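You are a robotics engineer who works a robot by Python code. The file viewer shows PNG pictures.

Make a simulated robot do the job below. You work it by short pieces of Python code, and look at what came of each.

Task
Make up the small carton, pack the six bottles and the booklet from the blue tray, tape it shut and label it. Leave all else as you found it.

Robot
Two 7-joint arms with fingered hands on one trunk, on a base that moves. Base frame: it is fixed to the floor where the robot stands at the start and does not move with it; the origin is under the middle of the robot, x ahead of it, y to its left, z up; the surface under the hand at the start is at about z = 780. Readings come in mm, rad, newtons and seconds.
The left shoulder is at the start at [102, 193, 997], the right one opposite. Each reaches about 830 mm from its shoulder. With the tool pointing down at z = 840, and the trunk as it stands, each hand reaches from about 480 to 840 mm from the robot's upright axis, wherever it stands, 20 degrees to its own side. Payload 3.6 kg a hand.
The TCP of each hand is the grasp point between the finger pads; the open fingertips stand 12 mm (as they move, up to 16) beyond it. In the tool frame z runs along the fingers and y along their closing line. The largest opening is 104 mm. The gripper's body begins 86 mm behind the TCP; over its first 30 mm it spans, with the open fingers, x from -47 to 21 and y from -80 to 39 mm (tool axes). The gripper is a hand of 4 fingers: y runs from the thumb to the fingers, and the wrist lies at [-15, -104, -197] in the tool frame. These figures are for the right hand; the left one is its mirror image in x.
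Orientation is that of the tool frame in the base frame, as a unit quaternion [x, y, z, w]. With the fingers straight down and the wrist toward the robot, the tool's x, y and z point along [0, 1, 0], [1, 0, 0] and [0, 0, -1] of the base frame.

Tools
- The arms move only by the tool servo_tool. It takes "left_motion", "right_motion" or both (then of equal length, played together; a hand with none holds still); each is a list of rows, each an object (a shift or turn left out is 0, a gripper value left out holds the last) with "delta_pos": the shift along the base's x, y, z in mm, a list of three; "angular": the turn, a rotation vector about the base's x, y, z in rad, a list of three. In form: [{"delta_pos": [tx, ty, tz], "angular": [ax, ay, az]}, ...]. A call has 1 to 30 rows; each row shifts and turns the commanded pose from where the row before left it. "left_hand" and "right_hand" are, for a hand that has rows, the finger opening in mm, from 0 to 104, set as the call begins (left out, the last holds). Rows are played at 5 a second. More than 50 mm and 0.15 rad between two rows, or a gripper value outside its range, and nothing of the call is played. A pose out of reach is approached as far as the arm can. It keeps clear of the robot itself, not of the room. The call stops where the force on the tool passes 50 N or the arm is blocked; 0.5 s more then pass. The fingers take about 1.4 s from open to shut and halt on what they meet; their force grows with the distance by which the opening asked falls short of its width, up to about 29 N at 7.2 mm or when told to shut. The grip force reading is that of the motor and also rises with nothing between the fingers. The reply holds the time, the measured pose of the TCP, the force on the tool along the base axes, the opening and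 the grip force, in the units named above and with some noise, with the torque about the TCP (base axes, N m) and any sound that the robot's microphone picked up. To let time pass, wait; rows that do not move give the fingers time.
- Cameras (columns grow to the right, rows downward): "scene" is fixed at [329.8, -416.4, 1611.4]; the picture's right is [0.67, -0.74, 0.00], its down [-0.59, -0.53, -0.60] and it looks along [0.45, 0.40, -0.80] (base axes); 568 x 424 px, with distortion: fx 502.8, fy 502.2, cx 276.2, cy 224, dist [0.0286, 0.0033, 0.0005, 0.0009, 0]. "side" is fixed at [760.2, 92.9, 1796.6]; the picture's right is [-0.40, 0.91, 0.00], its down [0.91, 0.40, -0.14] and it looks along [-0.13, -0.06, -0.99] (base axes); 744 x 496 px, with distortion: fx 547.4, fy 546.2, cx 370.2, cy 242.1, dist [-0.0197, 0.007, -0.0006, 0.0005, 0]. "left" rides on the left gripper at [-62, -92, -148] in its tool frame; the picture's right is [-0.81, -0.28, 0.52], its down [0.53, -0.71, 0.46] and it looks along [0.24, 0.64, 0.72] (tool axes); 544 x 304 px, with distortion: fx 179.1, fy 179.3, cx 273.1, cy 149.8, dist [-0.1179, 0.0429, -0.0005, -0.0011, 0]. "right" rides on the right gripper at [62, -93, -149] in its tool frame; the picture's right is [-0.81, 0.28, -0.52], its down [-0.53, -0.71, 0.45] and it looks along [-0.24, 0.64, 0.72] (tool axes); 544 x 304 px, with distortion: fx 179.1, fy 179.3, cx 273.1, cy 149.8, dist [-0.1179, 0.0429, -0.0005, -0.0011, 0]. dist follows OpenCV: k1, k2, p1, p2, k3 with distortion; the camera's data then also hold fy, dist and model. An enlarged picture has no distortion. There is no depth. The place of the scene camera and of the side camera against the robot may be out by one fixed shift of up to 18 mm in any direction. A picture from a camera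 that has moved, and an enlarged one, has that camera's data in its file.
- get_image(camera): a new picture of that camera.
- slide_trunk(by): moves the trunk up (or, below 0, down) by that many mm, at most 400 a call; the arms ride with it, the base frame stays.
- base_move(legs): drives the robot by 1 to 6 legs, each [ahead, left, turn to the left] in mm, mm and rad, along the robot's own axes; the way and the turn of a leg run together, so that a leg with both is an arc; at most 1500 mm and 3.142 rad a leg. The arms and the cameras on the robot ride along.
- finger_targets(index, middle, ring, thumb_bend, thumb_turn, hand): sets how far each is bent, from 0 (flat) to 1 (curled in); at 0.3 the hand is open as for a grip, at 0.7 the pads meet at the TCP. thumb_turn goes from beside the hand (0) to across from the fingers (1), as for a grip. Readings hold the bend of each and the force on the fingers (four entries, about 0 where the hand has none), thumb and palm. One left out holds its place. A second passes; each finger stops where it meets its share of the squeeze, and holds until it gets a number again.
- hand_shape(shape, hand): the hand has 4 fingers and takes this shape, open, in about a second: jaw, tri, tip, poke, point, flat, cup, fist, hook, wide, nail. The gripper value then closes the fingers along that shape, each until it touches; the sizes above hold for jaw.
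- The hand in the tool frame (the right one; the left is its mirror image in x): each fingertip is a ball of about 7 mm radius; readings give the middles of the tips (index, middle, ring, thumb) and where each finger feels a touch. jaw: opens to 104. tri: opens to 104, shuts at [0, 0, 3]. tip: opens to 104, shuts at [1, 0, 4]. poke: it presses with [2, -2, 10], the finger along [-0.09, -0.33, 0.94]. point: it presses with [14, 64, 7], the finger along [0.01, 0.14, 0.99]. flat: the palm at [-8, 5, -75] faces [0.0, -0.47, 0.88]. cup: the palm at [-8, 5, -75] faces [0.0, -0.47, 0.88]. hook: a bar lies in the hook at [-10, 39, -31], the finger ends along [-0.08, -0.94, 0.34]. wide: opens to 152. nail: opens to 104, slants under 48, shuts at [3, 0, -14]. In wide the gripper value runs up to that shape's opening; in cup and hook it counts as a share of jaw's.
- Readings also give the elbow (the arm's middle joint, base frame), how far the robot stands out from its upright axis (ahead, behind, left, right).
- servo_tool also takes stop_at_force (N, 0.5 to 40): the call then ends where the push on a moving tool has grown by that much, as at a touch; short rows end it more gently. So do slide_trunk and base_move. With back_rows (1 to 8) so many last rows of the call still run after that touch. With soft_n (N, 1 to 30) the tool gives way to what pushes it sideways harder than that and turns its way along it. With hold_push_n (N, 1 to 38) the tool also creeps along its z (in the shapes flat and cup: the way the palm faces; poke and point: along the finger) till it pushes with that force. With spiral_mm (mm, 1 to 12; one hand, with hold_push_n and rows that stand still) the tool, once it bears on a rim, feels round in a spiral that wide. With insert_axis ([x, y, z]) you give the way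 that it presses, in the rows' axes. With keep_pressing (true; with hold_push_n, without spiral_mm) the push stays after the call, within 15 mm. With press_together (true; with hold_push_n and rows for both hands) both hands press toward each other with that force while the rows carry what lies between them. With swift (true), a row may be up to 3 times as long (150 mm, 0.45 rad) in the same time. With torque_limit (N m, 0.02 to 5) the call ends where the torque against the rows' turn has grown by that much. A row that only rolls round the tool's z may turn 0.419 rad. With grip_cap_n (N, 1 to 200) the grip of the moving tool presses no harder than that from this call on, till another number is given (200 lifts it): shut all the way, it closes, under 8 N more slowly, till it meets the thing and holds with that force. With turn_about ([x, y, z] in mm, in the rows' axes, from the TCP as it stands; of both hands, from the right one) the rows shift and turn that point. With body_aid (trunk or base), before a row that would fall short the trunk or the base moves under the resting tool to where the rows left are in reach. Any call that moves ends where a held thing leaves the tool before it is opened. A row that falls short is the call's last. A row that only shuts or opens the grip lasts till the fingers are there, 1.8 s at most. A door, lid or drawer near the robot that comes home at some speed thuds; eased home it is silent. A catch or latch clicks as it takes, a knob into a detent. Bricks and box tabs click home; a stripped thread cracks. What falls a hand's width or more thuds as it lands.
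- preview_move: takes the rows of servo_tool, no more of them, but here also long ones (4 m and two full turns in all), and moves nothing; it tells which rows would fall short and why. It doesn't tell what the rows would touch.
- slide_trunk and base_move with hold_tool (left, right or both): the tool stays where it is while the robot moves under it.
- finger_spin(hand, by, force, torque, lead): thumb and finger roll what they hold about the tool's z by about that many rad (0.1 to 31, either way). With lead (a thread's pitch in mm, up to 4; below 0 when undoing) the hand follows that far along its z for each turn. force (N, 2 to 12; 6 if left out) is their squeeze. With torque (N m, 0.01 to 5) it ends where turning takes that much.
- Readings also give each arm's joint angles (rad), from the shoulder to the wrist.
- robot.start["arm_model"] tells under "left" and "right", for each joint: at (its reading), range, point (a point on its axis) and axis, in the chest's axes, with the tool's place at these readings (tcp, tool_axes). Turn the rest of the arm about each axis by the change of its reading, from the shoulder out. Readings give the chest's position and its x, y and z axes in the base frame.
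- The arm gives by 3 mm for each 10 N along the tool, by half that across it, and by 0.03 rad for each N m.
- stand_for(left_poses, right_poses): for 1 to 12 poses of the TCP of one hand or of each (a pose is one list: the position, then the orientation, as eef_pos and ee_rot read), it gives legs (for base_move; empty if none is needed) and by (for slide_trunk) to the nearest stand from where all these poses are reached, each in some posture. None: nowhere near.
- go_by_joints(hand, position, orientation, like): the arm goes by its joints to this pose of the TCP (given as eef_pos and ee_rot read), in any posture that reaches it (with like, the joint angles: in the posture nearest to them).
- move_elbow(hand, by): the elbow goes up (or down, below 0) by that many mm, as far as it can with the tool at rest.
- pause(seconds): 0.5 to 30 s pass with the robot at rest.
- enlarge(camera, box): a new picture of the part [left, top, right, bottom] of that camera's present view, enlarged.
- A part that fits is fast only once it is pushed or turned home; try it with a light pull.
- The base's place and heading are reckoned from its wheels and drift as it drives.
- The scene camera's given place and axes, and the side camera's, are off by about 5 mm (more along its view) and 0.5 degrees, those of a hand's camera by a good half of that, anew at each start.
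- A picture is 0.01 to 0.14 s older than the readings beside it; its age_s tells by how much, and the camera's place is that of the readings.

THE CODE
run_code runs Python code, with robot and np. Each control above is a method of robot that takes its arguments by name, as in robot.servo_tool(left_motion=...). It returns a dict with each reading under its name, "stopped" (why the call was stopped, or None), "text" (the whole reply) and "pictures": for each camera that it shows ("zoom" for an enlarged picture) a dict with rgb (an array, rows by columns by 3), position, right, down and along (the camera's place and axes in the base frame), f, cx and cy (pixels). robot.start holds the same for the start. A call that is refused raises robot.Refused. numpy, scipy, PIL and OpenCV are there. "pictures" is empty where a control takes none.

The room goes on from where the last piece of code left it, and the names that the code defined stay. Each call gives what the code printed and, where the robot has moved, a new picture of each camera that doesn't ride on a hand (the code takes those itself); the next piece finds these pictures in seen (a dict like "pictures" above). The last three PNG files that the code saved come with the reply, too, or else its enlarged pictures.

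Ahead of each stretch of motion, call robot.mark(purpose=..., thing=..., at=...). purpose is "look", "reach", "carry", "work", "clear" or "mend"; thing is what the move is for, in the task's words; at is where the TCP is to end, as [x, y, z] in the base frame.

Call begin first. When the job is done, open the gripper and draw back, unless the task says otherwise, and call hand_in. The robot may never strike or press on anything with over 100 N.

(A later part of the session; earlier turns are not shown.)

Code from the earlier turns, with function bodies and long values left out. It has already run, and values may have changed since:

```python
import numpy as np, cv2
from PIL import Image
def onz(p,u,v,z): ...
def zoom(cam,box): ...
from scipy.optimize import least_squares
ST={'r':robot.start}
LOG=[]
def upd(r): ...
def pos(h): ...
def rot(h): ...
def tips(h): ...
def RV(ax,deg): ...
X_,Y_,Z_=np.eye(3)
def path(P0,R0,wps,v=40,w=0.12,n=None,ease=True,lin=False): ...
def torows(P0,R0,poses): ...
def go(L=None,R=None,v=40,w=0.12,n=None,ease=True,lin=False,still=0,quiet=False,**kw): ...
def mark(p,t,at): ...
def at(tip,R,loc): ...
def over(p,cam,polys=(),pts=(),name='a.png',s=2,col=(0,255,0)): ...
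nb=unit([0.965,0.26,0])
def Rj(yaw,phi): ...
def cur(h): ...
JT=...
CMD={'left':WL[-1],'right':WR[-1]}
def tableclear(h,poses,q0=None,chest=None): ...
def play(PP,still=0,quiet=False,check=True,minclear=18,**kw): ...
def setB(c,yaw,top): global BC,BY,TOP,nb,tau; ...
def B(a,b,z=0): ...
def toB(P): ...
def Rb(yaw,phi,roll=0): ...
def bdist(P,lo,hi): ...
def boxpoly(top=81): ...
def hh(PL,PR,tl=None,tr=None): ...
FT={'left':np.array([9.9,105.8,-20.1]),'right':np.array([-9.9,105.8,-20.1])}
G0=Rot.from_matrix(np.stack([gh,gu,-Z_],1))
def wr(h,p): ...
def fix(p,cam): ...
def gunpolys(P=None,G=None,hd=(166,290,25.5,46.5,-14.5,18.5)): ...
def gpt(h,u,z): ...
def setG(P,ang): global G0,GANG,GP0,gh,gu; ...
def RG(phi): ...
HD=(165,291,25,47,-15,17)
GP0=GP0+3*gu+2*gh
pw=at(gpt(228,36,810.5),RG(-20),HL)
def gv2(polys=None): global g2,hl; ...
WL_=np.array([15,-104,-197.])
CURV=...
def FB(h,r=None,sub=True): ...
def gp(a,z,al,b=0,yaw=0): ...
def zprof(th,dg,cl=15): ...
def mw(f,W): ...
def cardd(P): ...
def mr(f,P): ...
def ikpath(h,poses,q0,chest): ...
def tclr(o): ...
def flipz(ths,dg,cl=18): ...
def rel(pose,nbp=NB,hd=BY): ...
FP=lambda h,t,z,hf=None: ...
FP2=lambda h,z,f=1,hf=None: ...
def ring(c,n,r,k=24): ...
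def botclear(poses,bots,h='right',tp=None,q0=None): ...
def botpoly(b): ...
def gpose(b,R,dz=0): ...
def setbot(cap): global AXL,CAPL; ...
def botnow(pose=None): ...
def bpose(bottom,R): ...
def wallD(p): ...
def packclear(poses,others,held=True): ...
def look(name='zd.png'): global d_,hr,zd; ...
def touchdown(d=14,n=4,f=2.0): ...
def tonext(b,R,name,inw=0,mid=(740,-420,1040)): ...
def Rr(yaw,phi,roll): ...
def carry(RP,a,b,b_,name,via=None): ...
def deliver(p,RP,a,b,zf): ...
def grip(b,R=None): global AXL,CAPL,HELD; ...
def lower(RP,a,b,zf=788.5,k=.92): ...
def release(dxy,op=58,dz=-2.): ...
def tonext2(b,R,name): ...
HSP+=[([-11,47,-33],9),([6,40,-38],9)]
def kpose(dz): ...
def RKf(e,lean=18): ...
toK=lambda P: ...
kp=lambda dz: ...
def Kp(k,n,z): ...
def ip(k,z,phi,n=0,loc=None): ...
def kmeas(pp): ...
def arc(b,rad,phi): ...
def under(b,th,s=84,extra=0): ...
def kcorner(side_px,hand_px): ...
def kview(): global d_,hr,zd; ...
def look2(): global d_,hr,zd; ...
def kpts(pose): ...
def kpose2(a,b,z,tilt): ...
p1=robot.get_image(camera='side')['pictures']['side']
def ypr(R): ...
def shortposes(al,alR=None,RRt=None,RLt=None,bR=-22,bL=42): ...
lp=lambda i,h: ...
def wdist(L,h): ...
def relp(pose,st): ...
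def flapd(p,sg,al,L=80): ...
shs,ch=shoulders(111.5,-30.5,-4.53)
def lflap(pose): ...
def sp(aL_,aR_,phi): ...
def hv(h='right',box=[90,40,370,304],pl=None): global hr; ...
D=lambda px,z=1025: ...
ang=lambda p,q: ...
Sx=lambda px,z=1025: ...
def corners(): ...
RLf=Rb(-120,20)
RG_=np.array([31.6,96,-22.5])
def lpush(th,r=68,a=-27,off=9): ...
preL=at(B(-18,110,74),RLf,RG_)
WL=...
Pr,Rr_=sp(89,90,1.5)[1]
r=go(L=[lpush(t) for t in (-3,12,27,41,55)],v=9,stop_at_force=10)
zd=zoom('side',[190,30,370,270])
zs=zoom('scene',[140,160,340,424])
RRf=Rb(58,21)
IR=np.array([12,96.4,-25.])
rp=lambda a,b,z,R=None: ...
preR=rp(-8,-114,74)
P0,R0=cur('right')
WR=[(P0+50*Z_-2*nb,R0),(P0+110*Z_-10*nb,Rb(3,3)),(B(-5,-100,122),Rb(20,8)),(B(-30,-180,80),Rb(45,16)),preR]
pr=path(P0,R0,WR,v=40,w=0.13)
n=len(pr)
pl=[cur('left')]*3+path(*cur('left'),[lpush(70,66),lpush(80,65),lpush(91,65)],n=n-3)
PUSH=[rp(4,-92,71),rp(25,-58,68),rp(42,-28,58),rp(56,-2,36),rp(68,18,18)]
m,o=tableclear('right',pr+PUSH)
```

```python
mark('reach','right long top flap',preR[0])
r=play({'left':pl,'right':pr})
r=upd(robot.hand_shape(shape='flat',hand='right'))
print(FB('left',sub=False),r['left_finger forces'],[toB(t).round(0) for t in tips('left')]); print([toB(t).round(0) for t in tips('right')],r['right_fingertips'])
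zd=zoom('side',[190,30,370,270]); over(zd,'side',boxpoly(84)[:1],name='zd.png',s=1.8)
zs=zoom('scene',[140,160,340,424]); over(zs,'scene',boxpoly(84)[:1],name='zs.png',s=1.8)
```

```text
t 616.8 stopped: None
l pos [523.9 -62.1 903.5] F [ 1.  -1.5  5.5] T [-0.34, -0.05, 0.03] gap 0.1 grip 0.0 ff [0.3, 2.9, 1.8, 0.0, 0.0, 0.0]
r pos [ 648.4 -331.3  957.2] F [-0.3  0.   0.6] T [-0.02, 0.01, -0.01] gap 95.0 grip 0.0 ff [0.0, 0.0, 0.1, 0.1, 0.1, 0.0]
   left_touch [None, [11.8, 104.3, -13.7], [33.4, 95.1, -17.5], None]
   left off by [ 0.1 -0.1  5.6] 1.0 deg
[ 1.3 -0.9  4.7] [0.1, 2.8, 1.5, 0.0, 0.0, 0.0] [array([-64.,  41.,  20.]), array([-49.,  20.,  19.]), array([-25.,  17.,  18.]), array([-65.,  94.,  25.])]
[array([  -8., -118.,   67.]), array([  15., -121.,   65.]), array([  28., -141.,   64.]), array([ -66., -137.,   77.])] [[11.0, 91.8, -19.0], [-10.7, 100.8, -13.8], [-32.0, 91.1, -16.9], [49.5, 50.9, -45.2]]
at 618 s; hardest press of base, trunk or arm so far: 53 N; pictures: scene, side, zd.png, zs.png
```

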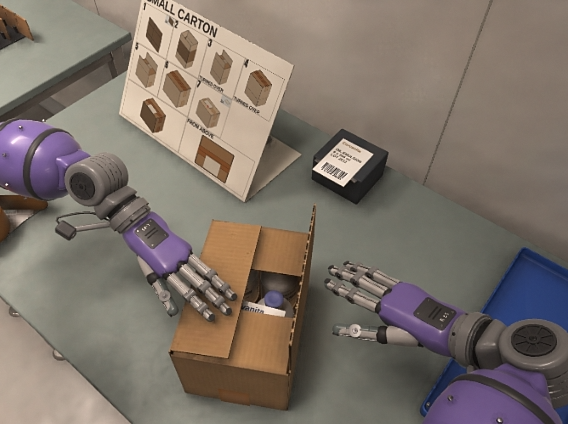

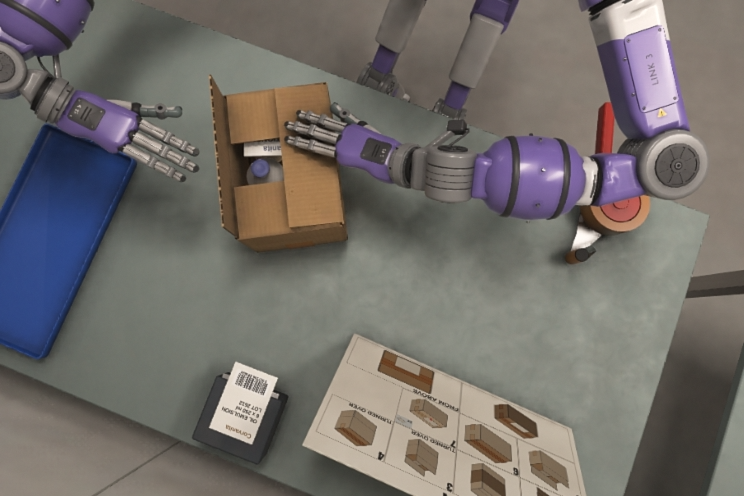

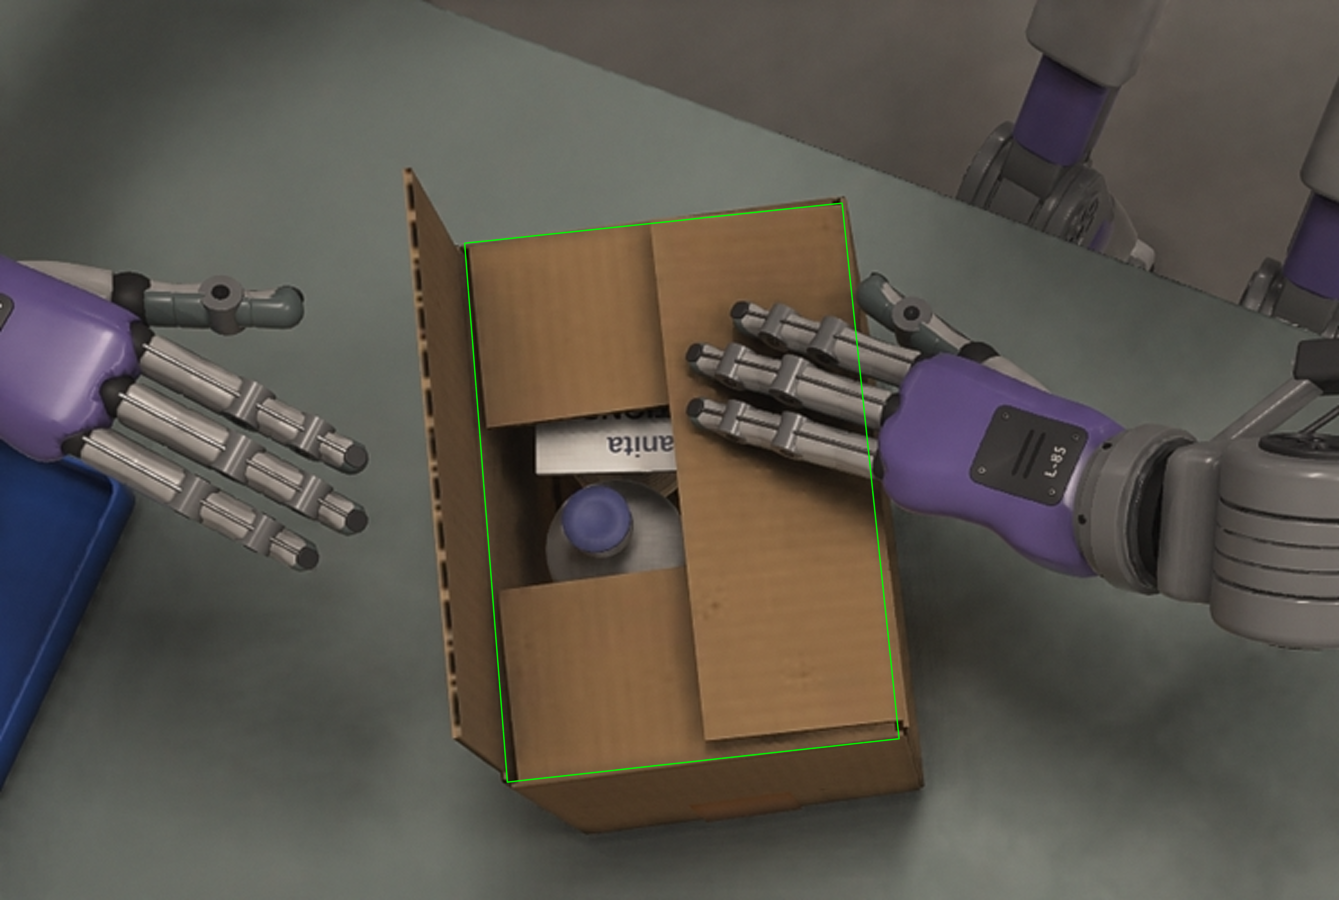

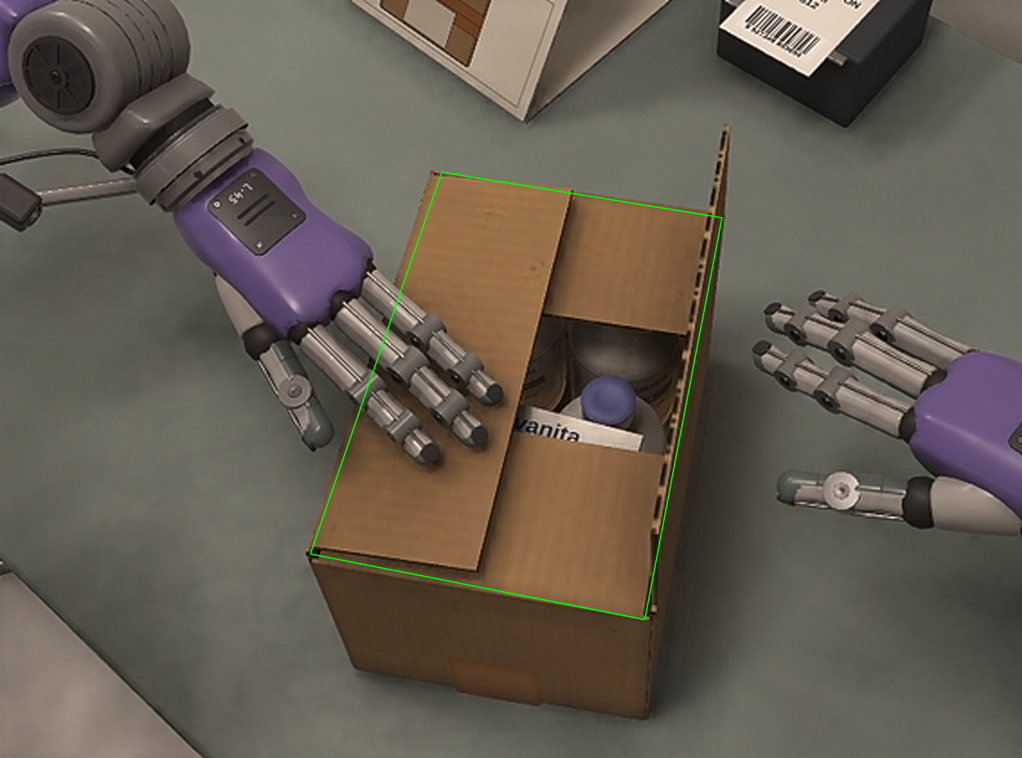

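```python
r=upd(robot.pause(seconds=0.5)); print(r['right_fingertips'])
IR=np.array(r['right_fingertips'][0]); CMD.pop('right',None)
PUSH=[rp(3,-92,68),rp(24,-58,64),rp(41,-28,53,Rb(58,22)),rp(55,-3,31,Rb(58,23)),rp(66,16,17,Rb(58,24))]
pr=path(*cur('right'),PUSH,v=11); n=len(pr)
Pl,Rl=cur('left'); pl=path(Pl,Rl,[(Pl-6*Z_,Rl)],n=n)
print(n,'hh',hh(pl,pr,tl=r['left_fingertips'],tr=r['right_fingertips']))
print('thumb to left tips',[round(min(np.linalg.norm(P+R.apply(r['right_fingertips'][3])-t) for t in tips('left'))-15) for P,R in pr])
```

```text
[[10.6, 89.6, -17.3], [-10.4, 106.0, -19.1], [-33.0, 97.7, -23.5], [40.4, 56.6, -46.8]]
17 hh [127, 119, 112, 105, 99, 94, 89, 85, 81, 77, 69, 62, 54, 48, 43, 40, 39]
thumb to left tips [151, 143, 134, 125, 116, 107, 99, 91, 82, 74, 66, 58, 51, 45, 40, 38, 37]
at 618 s; hardest press of base, trunk or arm so far: 53 N; pictures: scene, side
```

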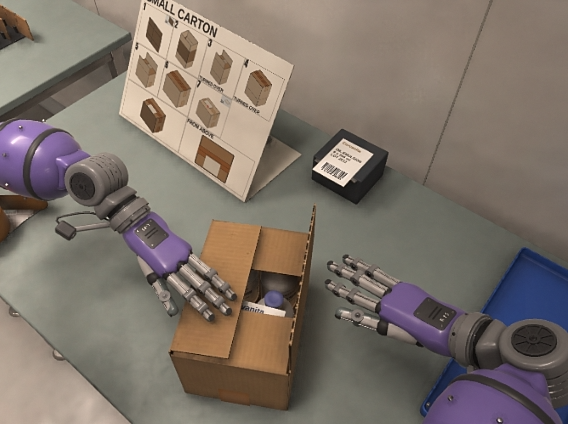

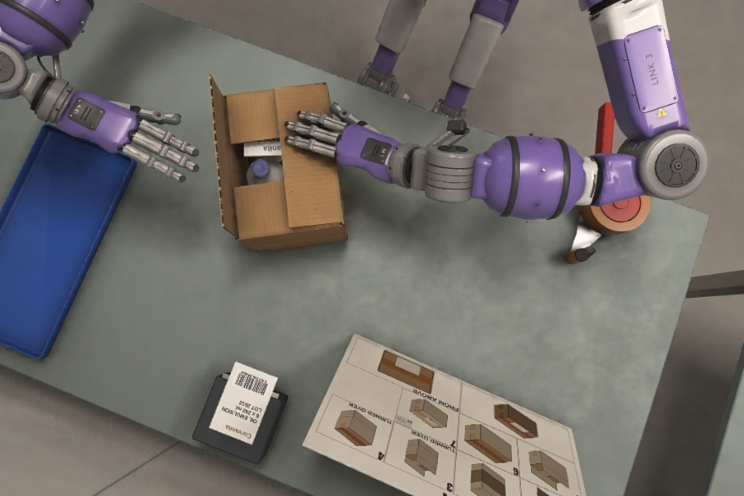

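```python
IR=np.array([12,96.4,-24.])
PUSH=[rp(3,-92,71),rp(24,-58,66),rp(41,-28,54,Rb(58,22)),rp(55,-3,32,Rb(58,23)),rp(66,16,16,Rb(58,24))]
pr=path(*cur('right'),PUSH,v=11); n=len(pr); pl=path(Pl,Rl,[(Pl-6*Z_,Rl)],n=n)
mark('work','right long top flap',PUSH[-1][0])
r=play({'left':pl,'right':pr},stop_at_force=12,still=2)
def rep2():
    r=ST['r']
    for h in('left','right'): print(h[0],FB(h,sub=False),r[h+'_finger forces'],[toB(t).round(0) for t in tips(h)])
rep2()
zd=zoom('side',[190,50,370,270]); over(zd,'side',boxpoly(84)[:1],name='zd.png',s=1.8)
zs=zoom('scene',[140,190,340,424]); over(zs,'scene',boxpoly(84)[:1],name='zs.png',s=1.8)
```

```text
t 626.2 stopped: None
l pos [524.7 -64.  895. ] F [-0.5  1.8  6.2] T [-0.61, -0.03, -0.02] gap 95.9 grip 0.1 ff [0.2, 6.1, 0.1, 0.0, 0.0, 0.0]
r pos [ 648.  -178.2  898.6] F [-0.9 -0.3  2.8] T [0.24, -0.02, 0.02] gap 0.1 grip 0.1 ff [0.0, 0.9, 2.1, 0.0, 0.1, 0.0]
   left_mean force [-0.24, 1.56, 5.44]
   left_touch [None, [11.2, 104.3, -13.8], None, None]
   right_mean force [-0.52, -0.53, 3.43]
   right_touch [None, [-13.1, 92.5, -23.1], [-32.8, 96.4, -19.5], None]
   left off by [ 0.9 -2.   3.1] 1.3 deg
   right off by [ 1.3 -0.5  2.7] 0.7 deg
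l [0.6 1.5 5.4] [0.2, 6.1, 0.1, 0.0, 0.0, 0.0] [array([-64.,  39.,  11.]), array([-50.,  19.,   8.]), array([-27.,  16.,  11.]), array([-66.,  92.,  18.])]
r [-0.7 -0.2  3.4] [0.0, 0.9, 2.1, 0.0, 0.1, 0.0] [array([66., 14., 20.]), array([91., 11., 17.]), array([106.,  -8.,  22.]), array([17., -8., 24.])]
at 626 s; hardest press of base, trunk or arm so far: 53 N; pictures: scene, side, zd.png, zs.png
```

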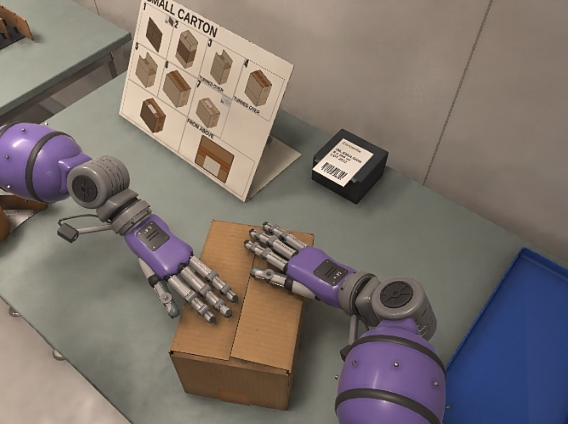

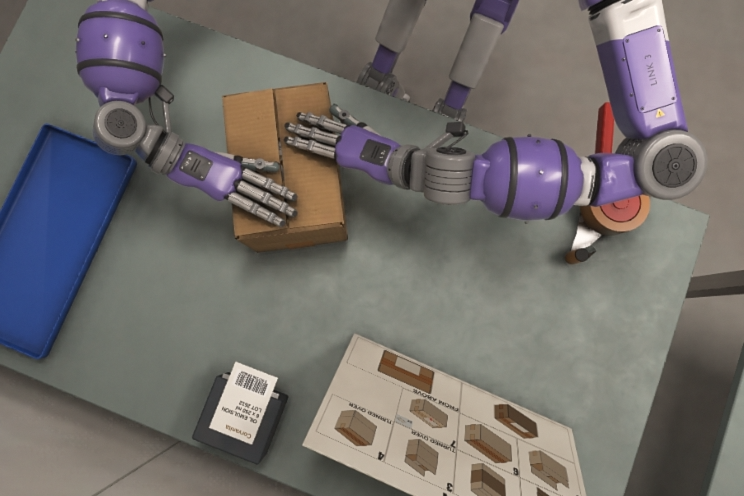

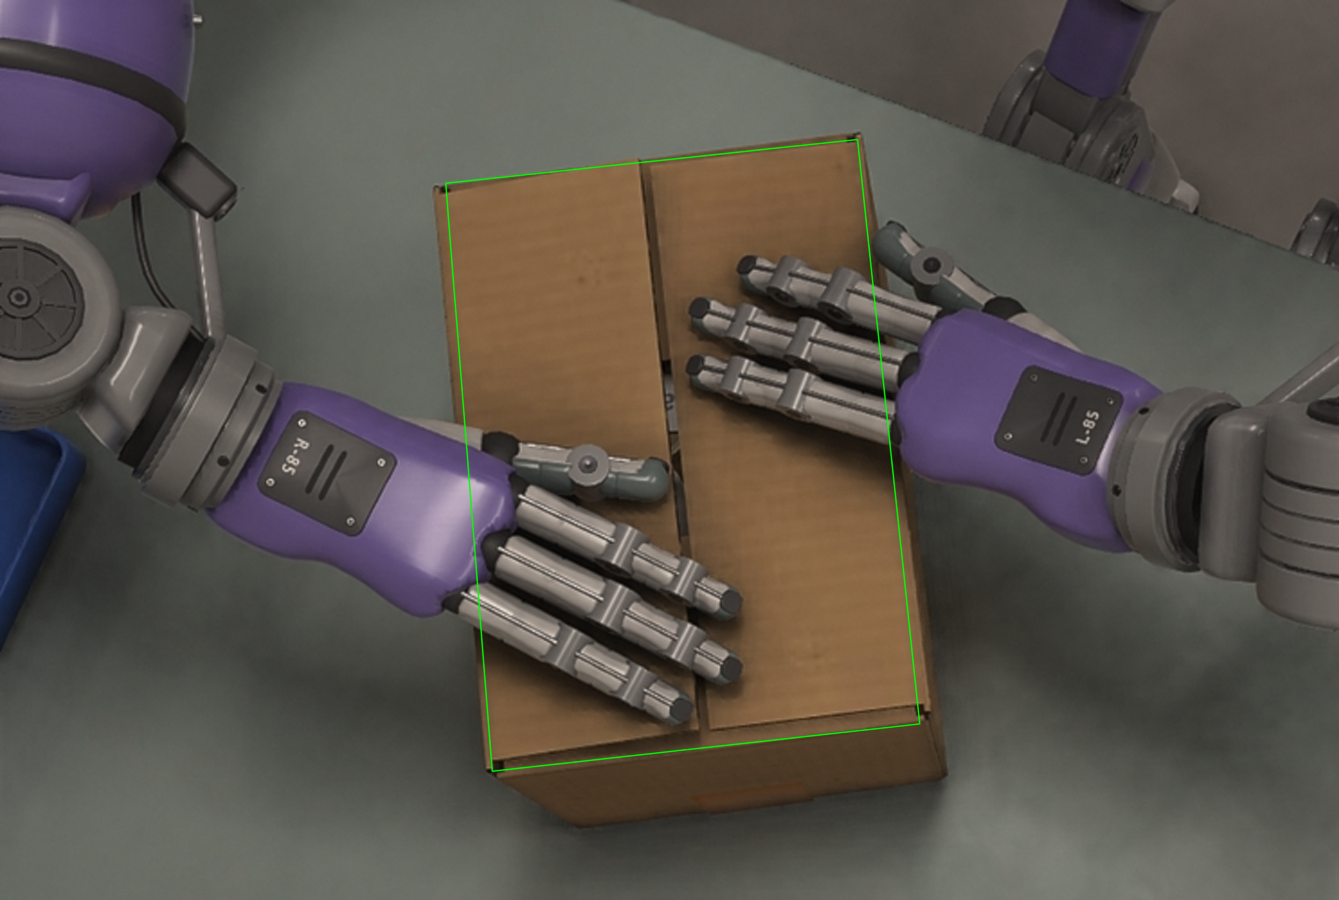

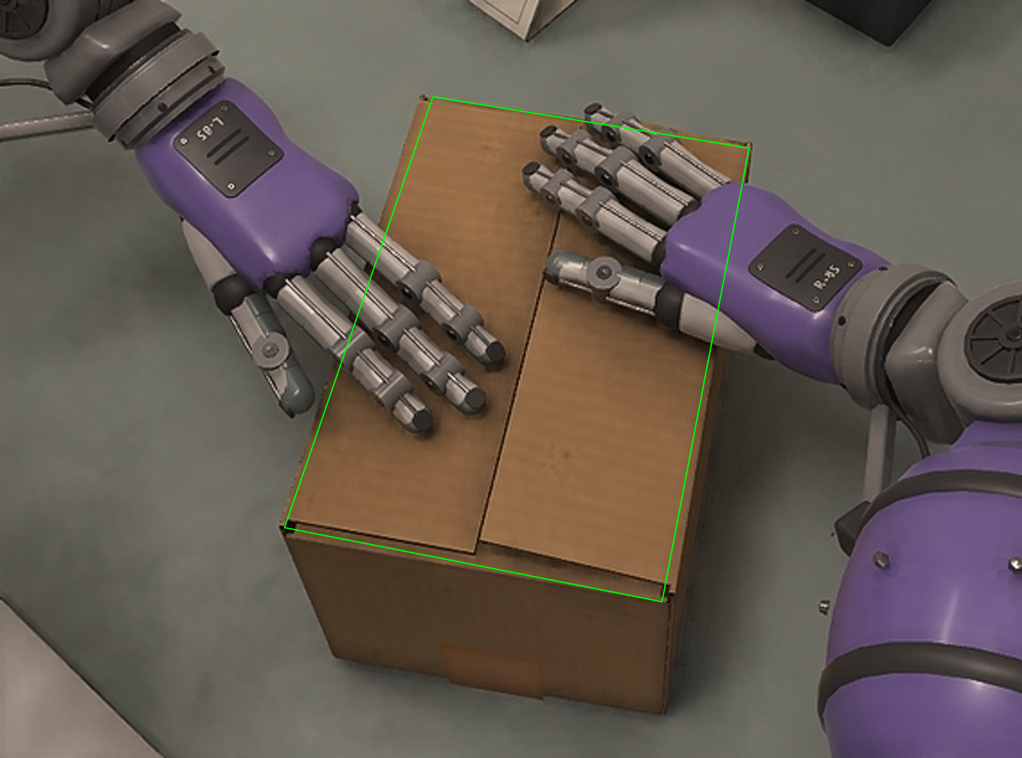

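```python
Pr,Rr_=cur('right'); print(toB(Pr),ypr(Rr_))
HOLD=rp(66,21,4,Rb(58,24))
mark('work','long top flaps',HOLD[0])
r=go(R=[rp(66,21,13,Rb(58,24)),HOLD],v=4,lin=True,still=3)
rep2(); print(toB(pos('right')),ypr(rot('right')))
```

```text
[ 34.7 -56.8 -45.1] [88. 24.  0.]
t 628.3 stopped: None
r pos [ 645.3 -173.5  886.3] F [ 0.9 -1.4  7.3] T [0.5, 0.0, -0.09] gap 0.1 grip 0.1 ff [1.7, 1.3, 2.7, 0.0, 1.6, 0.1]
   left_mean force [-0.22, -0.32, 5.41]
   left_touch [None, [11.3, 104.7, -14.8], [32.7, 96.4, -19.5], None]
   right_mean force [1.49, 0.12, 7.19]
   right_touch [[12.1, 94.6, -21.4], [-11.4, 104.5, -16.1], [-31.7, 96.7, -20.5], [24.3, 22.9, -64.5]]
l [-0.4 -0.2  5.4] [0.0, 1.2, 2.8, 0.0, 0.0, 0.0] [array([-63.,  40.,  13.]), array([-50.,  18.,  13.]), array([-26.,  15.,  12.]), array([-66.,  93.,  18.])]
r [ 1.3 -0.6  7.2] [1.7, 1.3, 2.7, 0.0, 1.6, 0.1] [array([66., 20., 11.]), array([92., 16., 11.]), array([104.,  -3.,  10.]), array([17., -4., 12.])]
[ 35.6 -52.4 -54.7] [88. 25.  0.]
at 628 s; hardest press of base, trunk or arm so far: 53 N; pictures: scene, side
```

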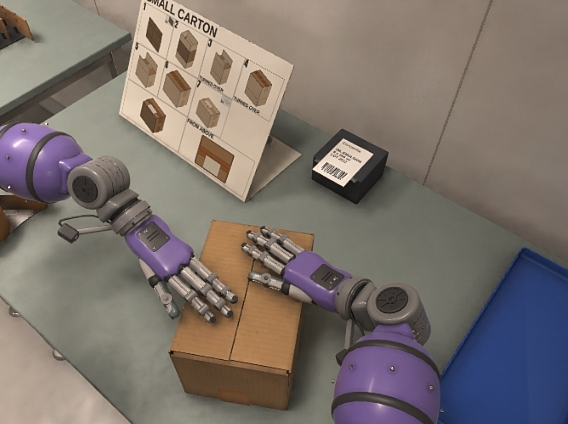

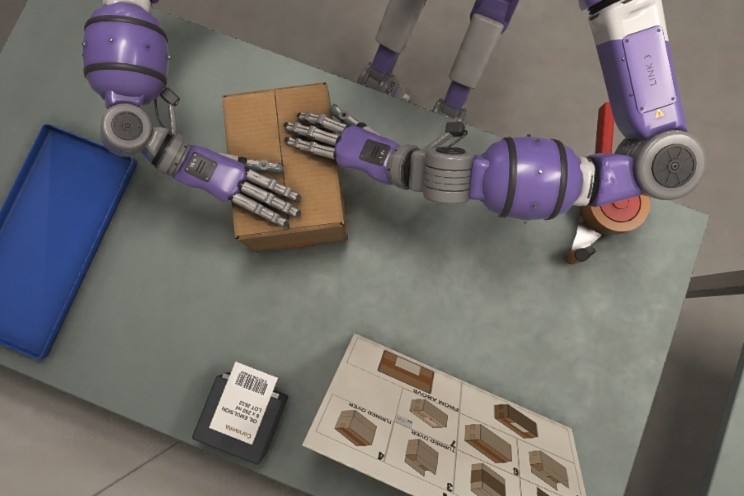

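```python
print(GANG, GP0, CURV.keys())
ang0=GANG; GPold=GP0.copy()
pwrel=(G0.inv().apply(pw[0]-GP0),G0.inv()*pw[1]); print('pw in gun frame',pwrel[0])
def crop_over(p,cam,box,polys,s,name):
    over(p,cam,polys,name=name,s=s); im=Image.open(name).crop([int(b*s) for b in box]); im.save(name)
setG((509.5,383),GANG)
crop_over(p1,'side',[540,85,700,280],gunpolys(hd=HD),5,'a.png')
g2=zoom('side',[540,80,720,280]); over(g2,'side',gunpolys(hd=HD),name='g2.png',s=1.6)
for i in (81,116,117,118):
    L=LOG[i]; print(i,np.round(L['left_joint angles'],2),L['left_elbow'])
print(np.round(ST['r']['left_joint angles'],2))
```

```text
-161.63025547324239 [506.5 384.8 811.5] dict_keys(['rollL', 'rollR', 'rolL', 'rolR'])
pw in gun frame [228.   56.1  53.3]
81 [ 1.4  2.  -1.9  2.2  1.6 -0.6 -1.3] [100.7, 432.3, 1209.9]
116 [-0.5  0.6  0.8  2.2  1.2 -1.5 -1.4] [-7.6, 339.1, 1010.1]
117 [-0.5  0.6  0.8  2.2  1.2 -1.4 -1.4] [-6.4, 337.0, 1009.9]
118 [-0.5  0.6  0.8  2.2  1.2 -1.5 -1.4] [-5.5, 340.5, 1011.9]
[ 1.6  0.9 -1.3  2.1  1.7 -0.6 -0.6]
at 628 s; hardest press of base, trunk or arm so far: 53 N; pictures: a.png, g2.png
```

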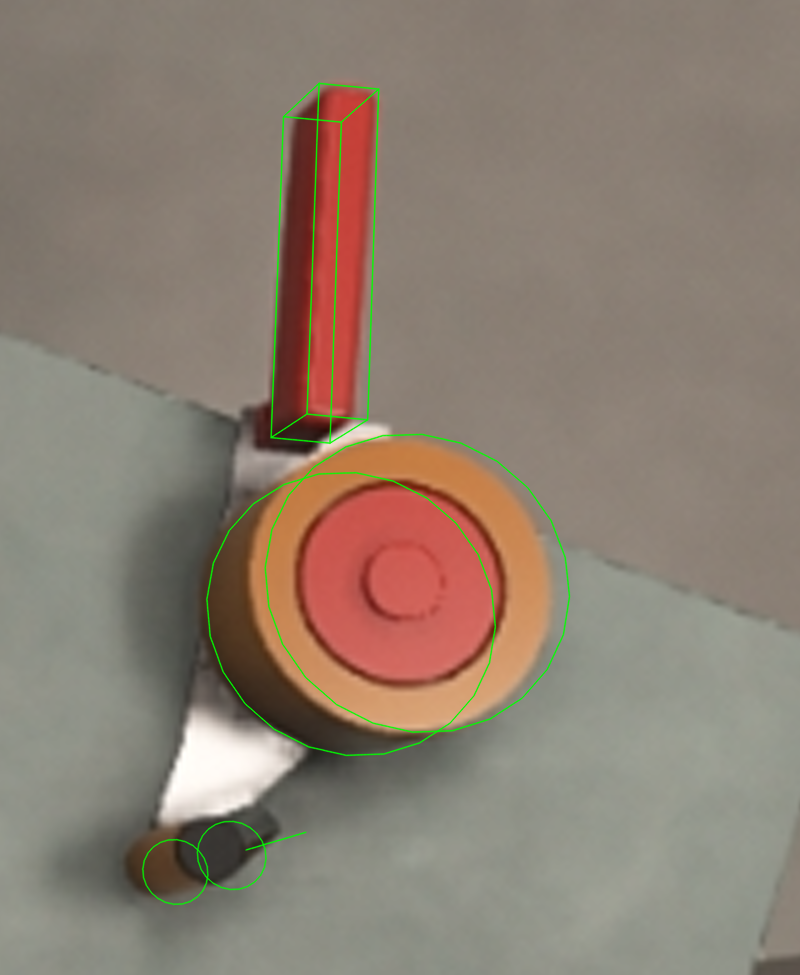

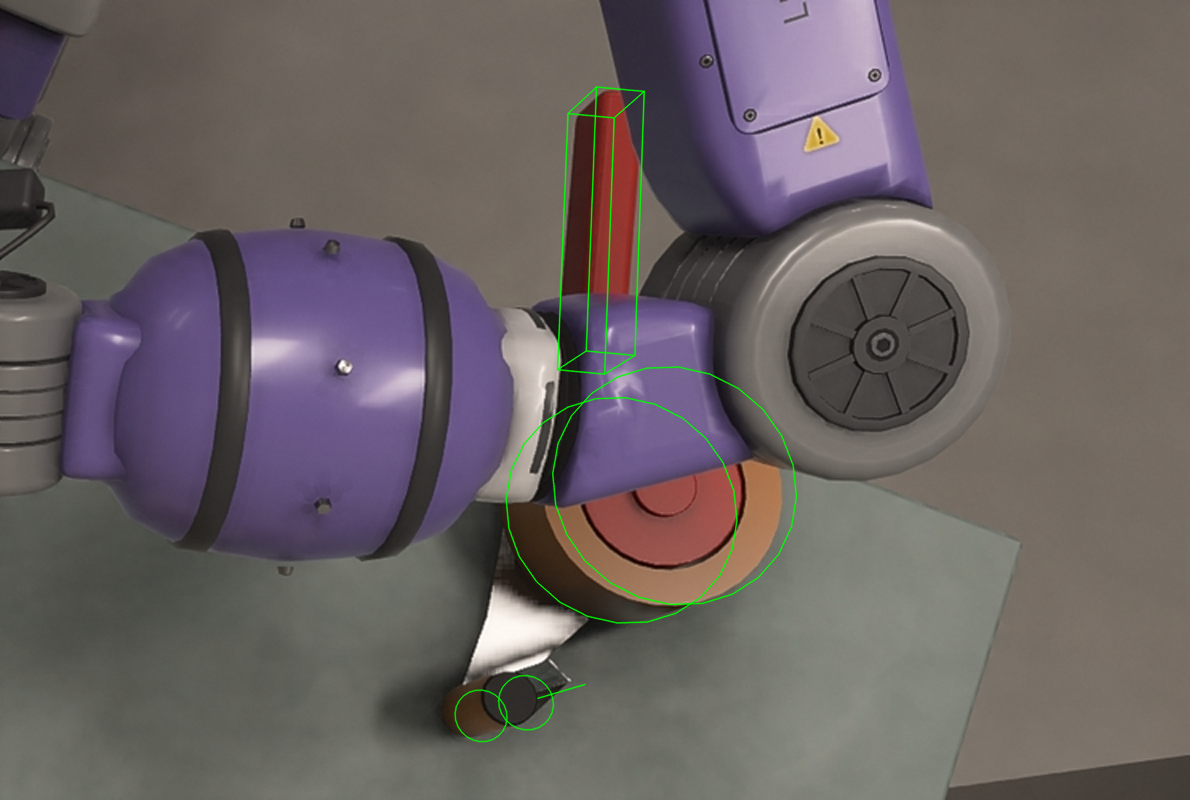

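```python
q=fix(p1,'side'); f5=lambda px,z: onz(q,(px[0]+.5)/5-.5+540,(px[1]+.5)/5-.5+85,z)
obsP=[f5((211,851),838),f5((402,583),839),f5((354,89),826.5),f5((331,413),826.5)]; loc=np.array([(0,0),(103.5,61.2),(291,36),(170,36)])
def fres(x):
    g_=RV(Z_,x[2]).apply(X_); u_=np.cross(-Z_,g_); return np.concatenate([(np.array([x[0],x[1],0])+l[0]*g_+l[1]*u_-P)[:2] for l,P in zip(loc,obsP)])
s=least_squares(fres,[509,383,-161.6]); print(s.x,s.fun.round(1))
setG(s.x[:2],s.x[2]); crop_over(p1,'side',[540,85,700,280],gunpolys(hd=HD),5,'a.png')
pw=(GP0+G0.apply(pwrel[0]),G0*pwrel[1]); print('pw',pw[0],ypr(pw[1]))
preG=(pw[0]-pw[1].apply([0,0,100]),pw[1])
P0,R0=cur('left')
def byw(ang,rad,z,R): return at(shs['left']*[1,1,0]+rad*RV(Z_,ang).apply(X_)+z*Z_,R,WL_)
print('wrist now',wr('left',(P0,R0))-shs['left'],'pre',wr('left',preG)-shs['left'])
WL=[(P0+22*Z_+8*nb,R0),byw(8,320,1100,Rj(-86,10)),byw(35,305,1110,Rj(-80,-5)),byw(60,285,1100,Rj(-75,-15)),preG]
pl=path(P0,R0,WL,v=45,w=0.12); print(len(pl))
for P,R in pl: print(P.round(0),round(np.linalg.norm(wr('left',(P,R))-shs['left'])),(P+R.apply(FT['left'])).round(0),end=' ; ')
m,o=tableclear('left',pl+[pw]); print('\n',m,[x[1][3].round(0) for x in o[::3]],o[-1][0].round(2))
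print(robot.preview_move(left_motion=torows(P0,R0,pl+[pw]))['text'])
```

```text
[ 512.   375.8 -163.5] [ 1.  -0.3  0.8  1.2  0.5 -0.1 -2.4 -0.8]
pw [277.5 364.8 758.2] [-74. -20.   0.]
wrist now [ 337.9  -53.1 -111.7] pre [ 93.  209.2 -80.3]
14
[520. -55. 914.] 349 [ 531. -147.  967.] ; [516. -13. 921.] 334 [ 530. -109.  967.] ; [514.  30. 924.] 328 [530. -67. 964.] ; [510.  73. 924.] 324 [529. -26. 958.] ; [502. 115. 922.] 320 [523.  15. 950.] ; [489. 156. 917.] 316 [513.  55. 940.] ; [473. 196. 912.] 312 [499.  94. 928.] ; [455. 235. 906.] 309 [483. 133. 916.] ; [433. 272. 901.] 307 [464. 170. 906.] ; [407. 306. 897.] 307 [440. 205. 897.] ; [377. 337. 892.] 304 [412. 236. 887.] ; [338. 351. 882.] 288 [376. 252. 872.] ; [302. 341. 862.] 257 [341. 243. 845.] ; [287. 332. 852.] 243 [327. 235. 833.] ; 
 148.15397117568804 [array([ 406.,  370., 1066.]), array([ 333.,  433., 1113.]), array([ 240.,  464., 1155.]), array([ 146.,  459., 1203.]), array([  76.,  426., 1251.])] [ 1.4  2.  -2.   2.2  1.5 -0.5 -1.2]
every row is in reach
left fingertips at the last pose, as now bent (base frame): [[294.0, 267.0, 751.0], [319.0, 266.0, 742.0], [338.0, 279.0, 748.0], [259.0, 289.0, 783.0]]
at 628 s; hardest press of base, trunk or arm so far: 53 N; pictures: scene, side, a.png
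```

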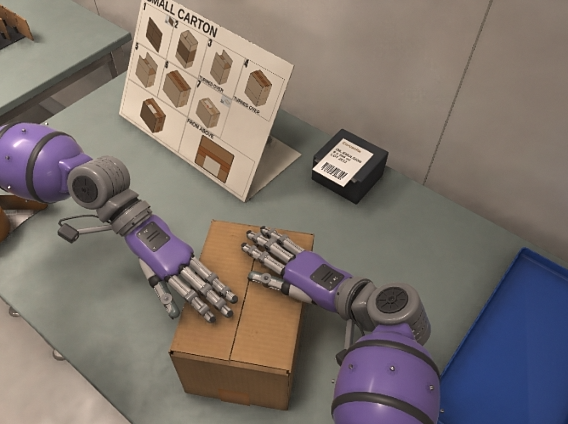

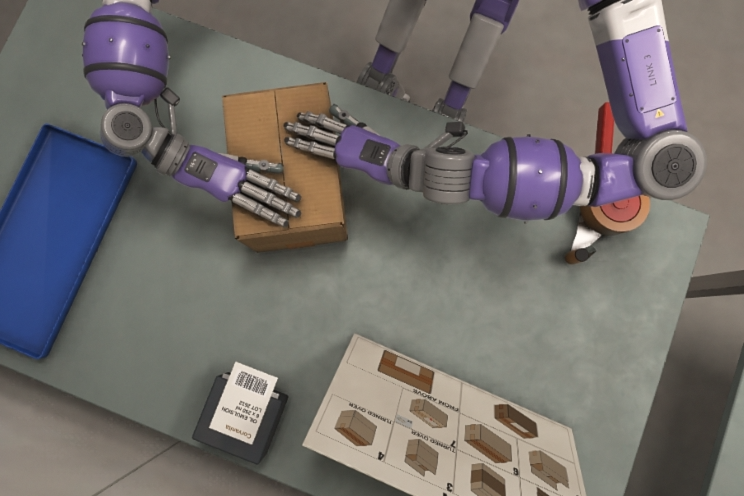

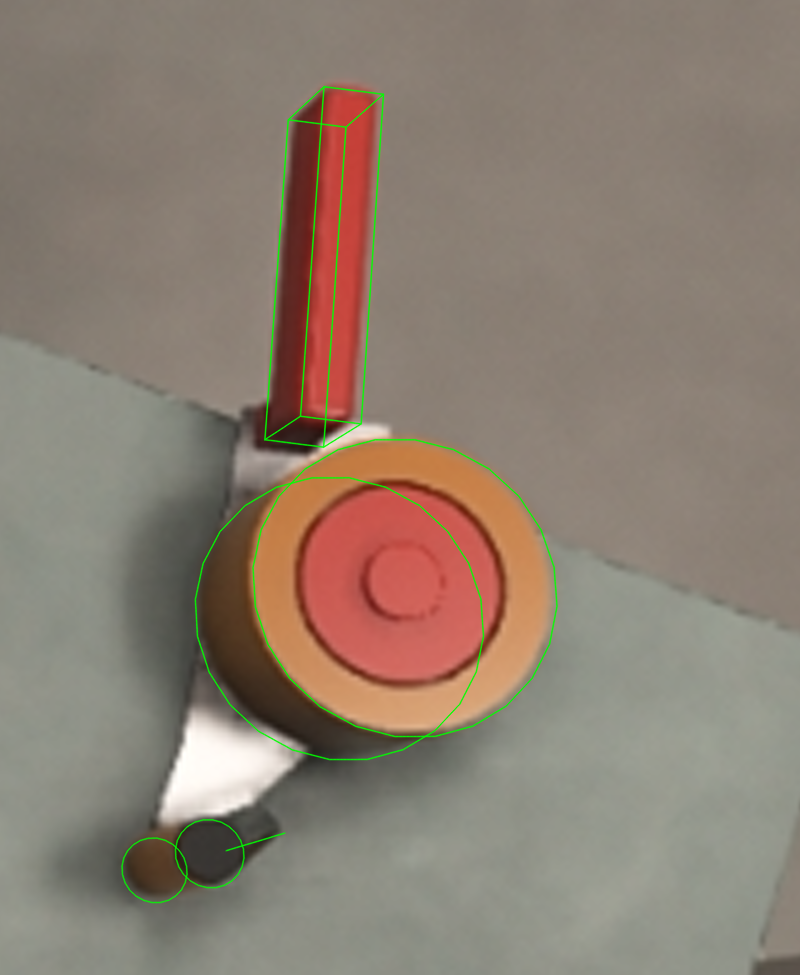

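```python
preG=(gpt(228,34,860),RG(-8))
WL[-2]=byw(56,295,1098,Rj(-76,-8)); WL[2]=byw(32,308,1105,Rj(-80,0)); WL[-1]=preG
pl=path(P0,R0,WL,v=42,w=0.12); n=len(pl)
print([round(np.linalg.norm(wr('left',p)-shs['left'])) for p in pl],[round(p[0][2]) for p in pl])
H2=rp(66,21,-3,Rb(58,22.5))
pr=path(*cur('right'),[H2],n=2,ease=False); pr=pr+[pr[-1]]*(n-2)
mark('reach','tape gun',pw[0])
r=play({'left':pl,'right':pr})
r=upd(robot.hand_shape(shape='jaw',hand='left'))
rep2(); print(r['left_elbow'],np.round(r['left_joint angles'],2))
gv2()
zs=zoom('scene',[140,190,340,424]); over(zs,'scene',boxpoly(84)[:1],name='zs.png',s=1.8)
```

```text
[349, 334, 328, 324, 320, 316, 313, 312, 311, 309, 303, 295, 290, 287] [914, 921, 923, 924, 922, 917, 912, 906, 902, 897, 891, 880, 866, 860]
t 631.6 stopped: None
l pos [284.7 345.9 859.2] F [ 0.4  0.3 -0.1] T [-0.02, 0.0, 0.03] gap 0.1 grip 0.0 ff [0.0, 0.0, 0.0, 0.0, 0.0, 0.0]
r pos [ 645.8 -173.6  887.3] F [-0.2  0.2 16. ] T [1.16, -0.26, -0.01] gap 95.9 grip 0.0 ff [2.1, 5.0, 7.0, 0.1, 1.1, 0.1]
   right_touch [[12.3, 93.4, -20.5], [-11.0, 104.5, -16.2], [-33.2, 94.7, -19.2], [39.9, 52.7, -39.9]]
   right off by [1.7 1.4 8.4] 2.9 deg
l [-0.5 -0.3 -0.2] [0.0, 0.0, 0.0, 0.0, 0.0, 0.0] [array([-33., 525., -93.]), array([-18., 517., -94.]), array([ -3., 509., -90.]), array([-10., 632., -78.])]
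r [ 0.8 -0.7 14.8] [3.0, 6.7, 4.7, 0.0, 0.6, 0.1] [array([66., 18., 10.]), array([91., 15., 10.]), array([105.,  -4.,   9.]), array([16., -4., 13.])]
[42.5, 412.4, 1238.8] [ 1.6  2.4 -1.8  2.3  2.1 -0.9 -1.6]
at 633 s; hardest press of base, trunk or arm so far: 53 N; pictures: scene, side, g2.png, hl.png, zs.png
```

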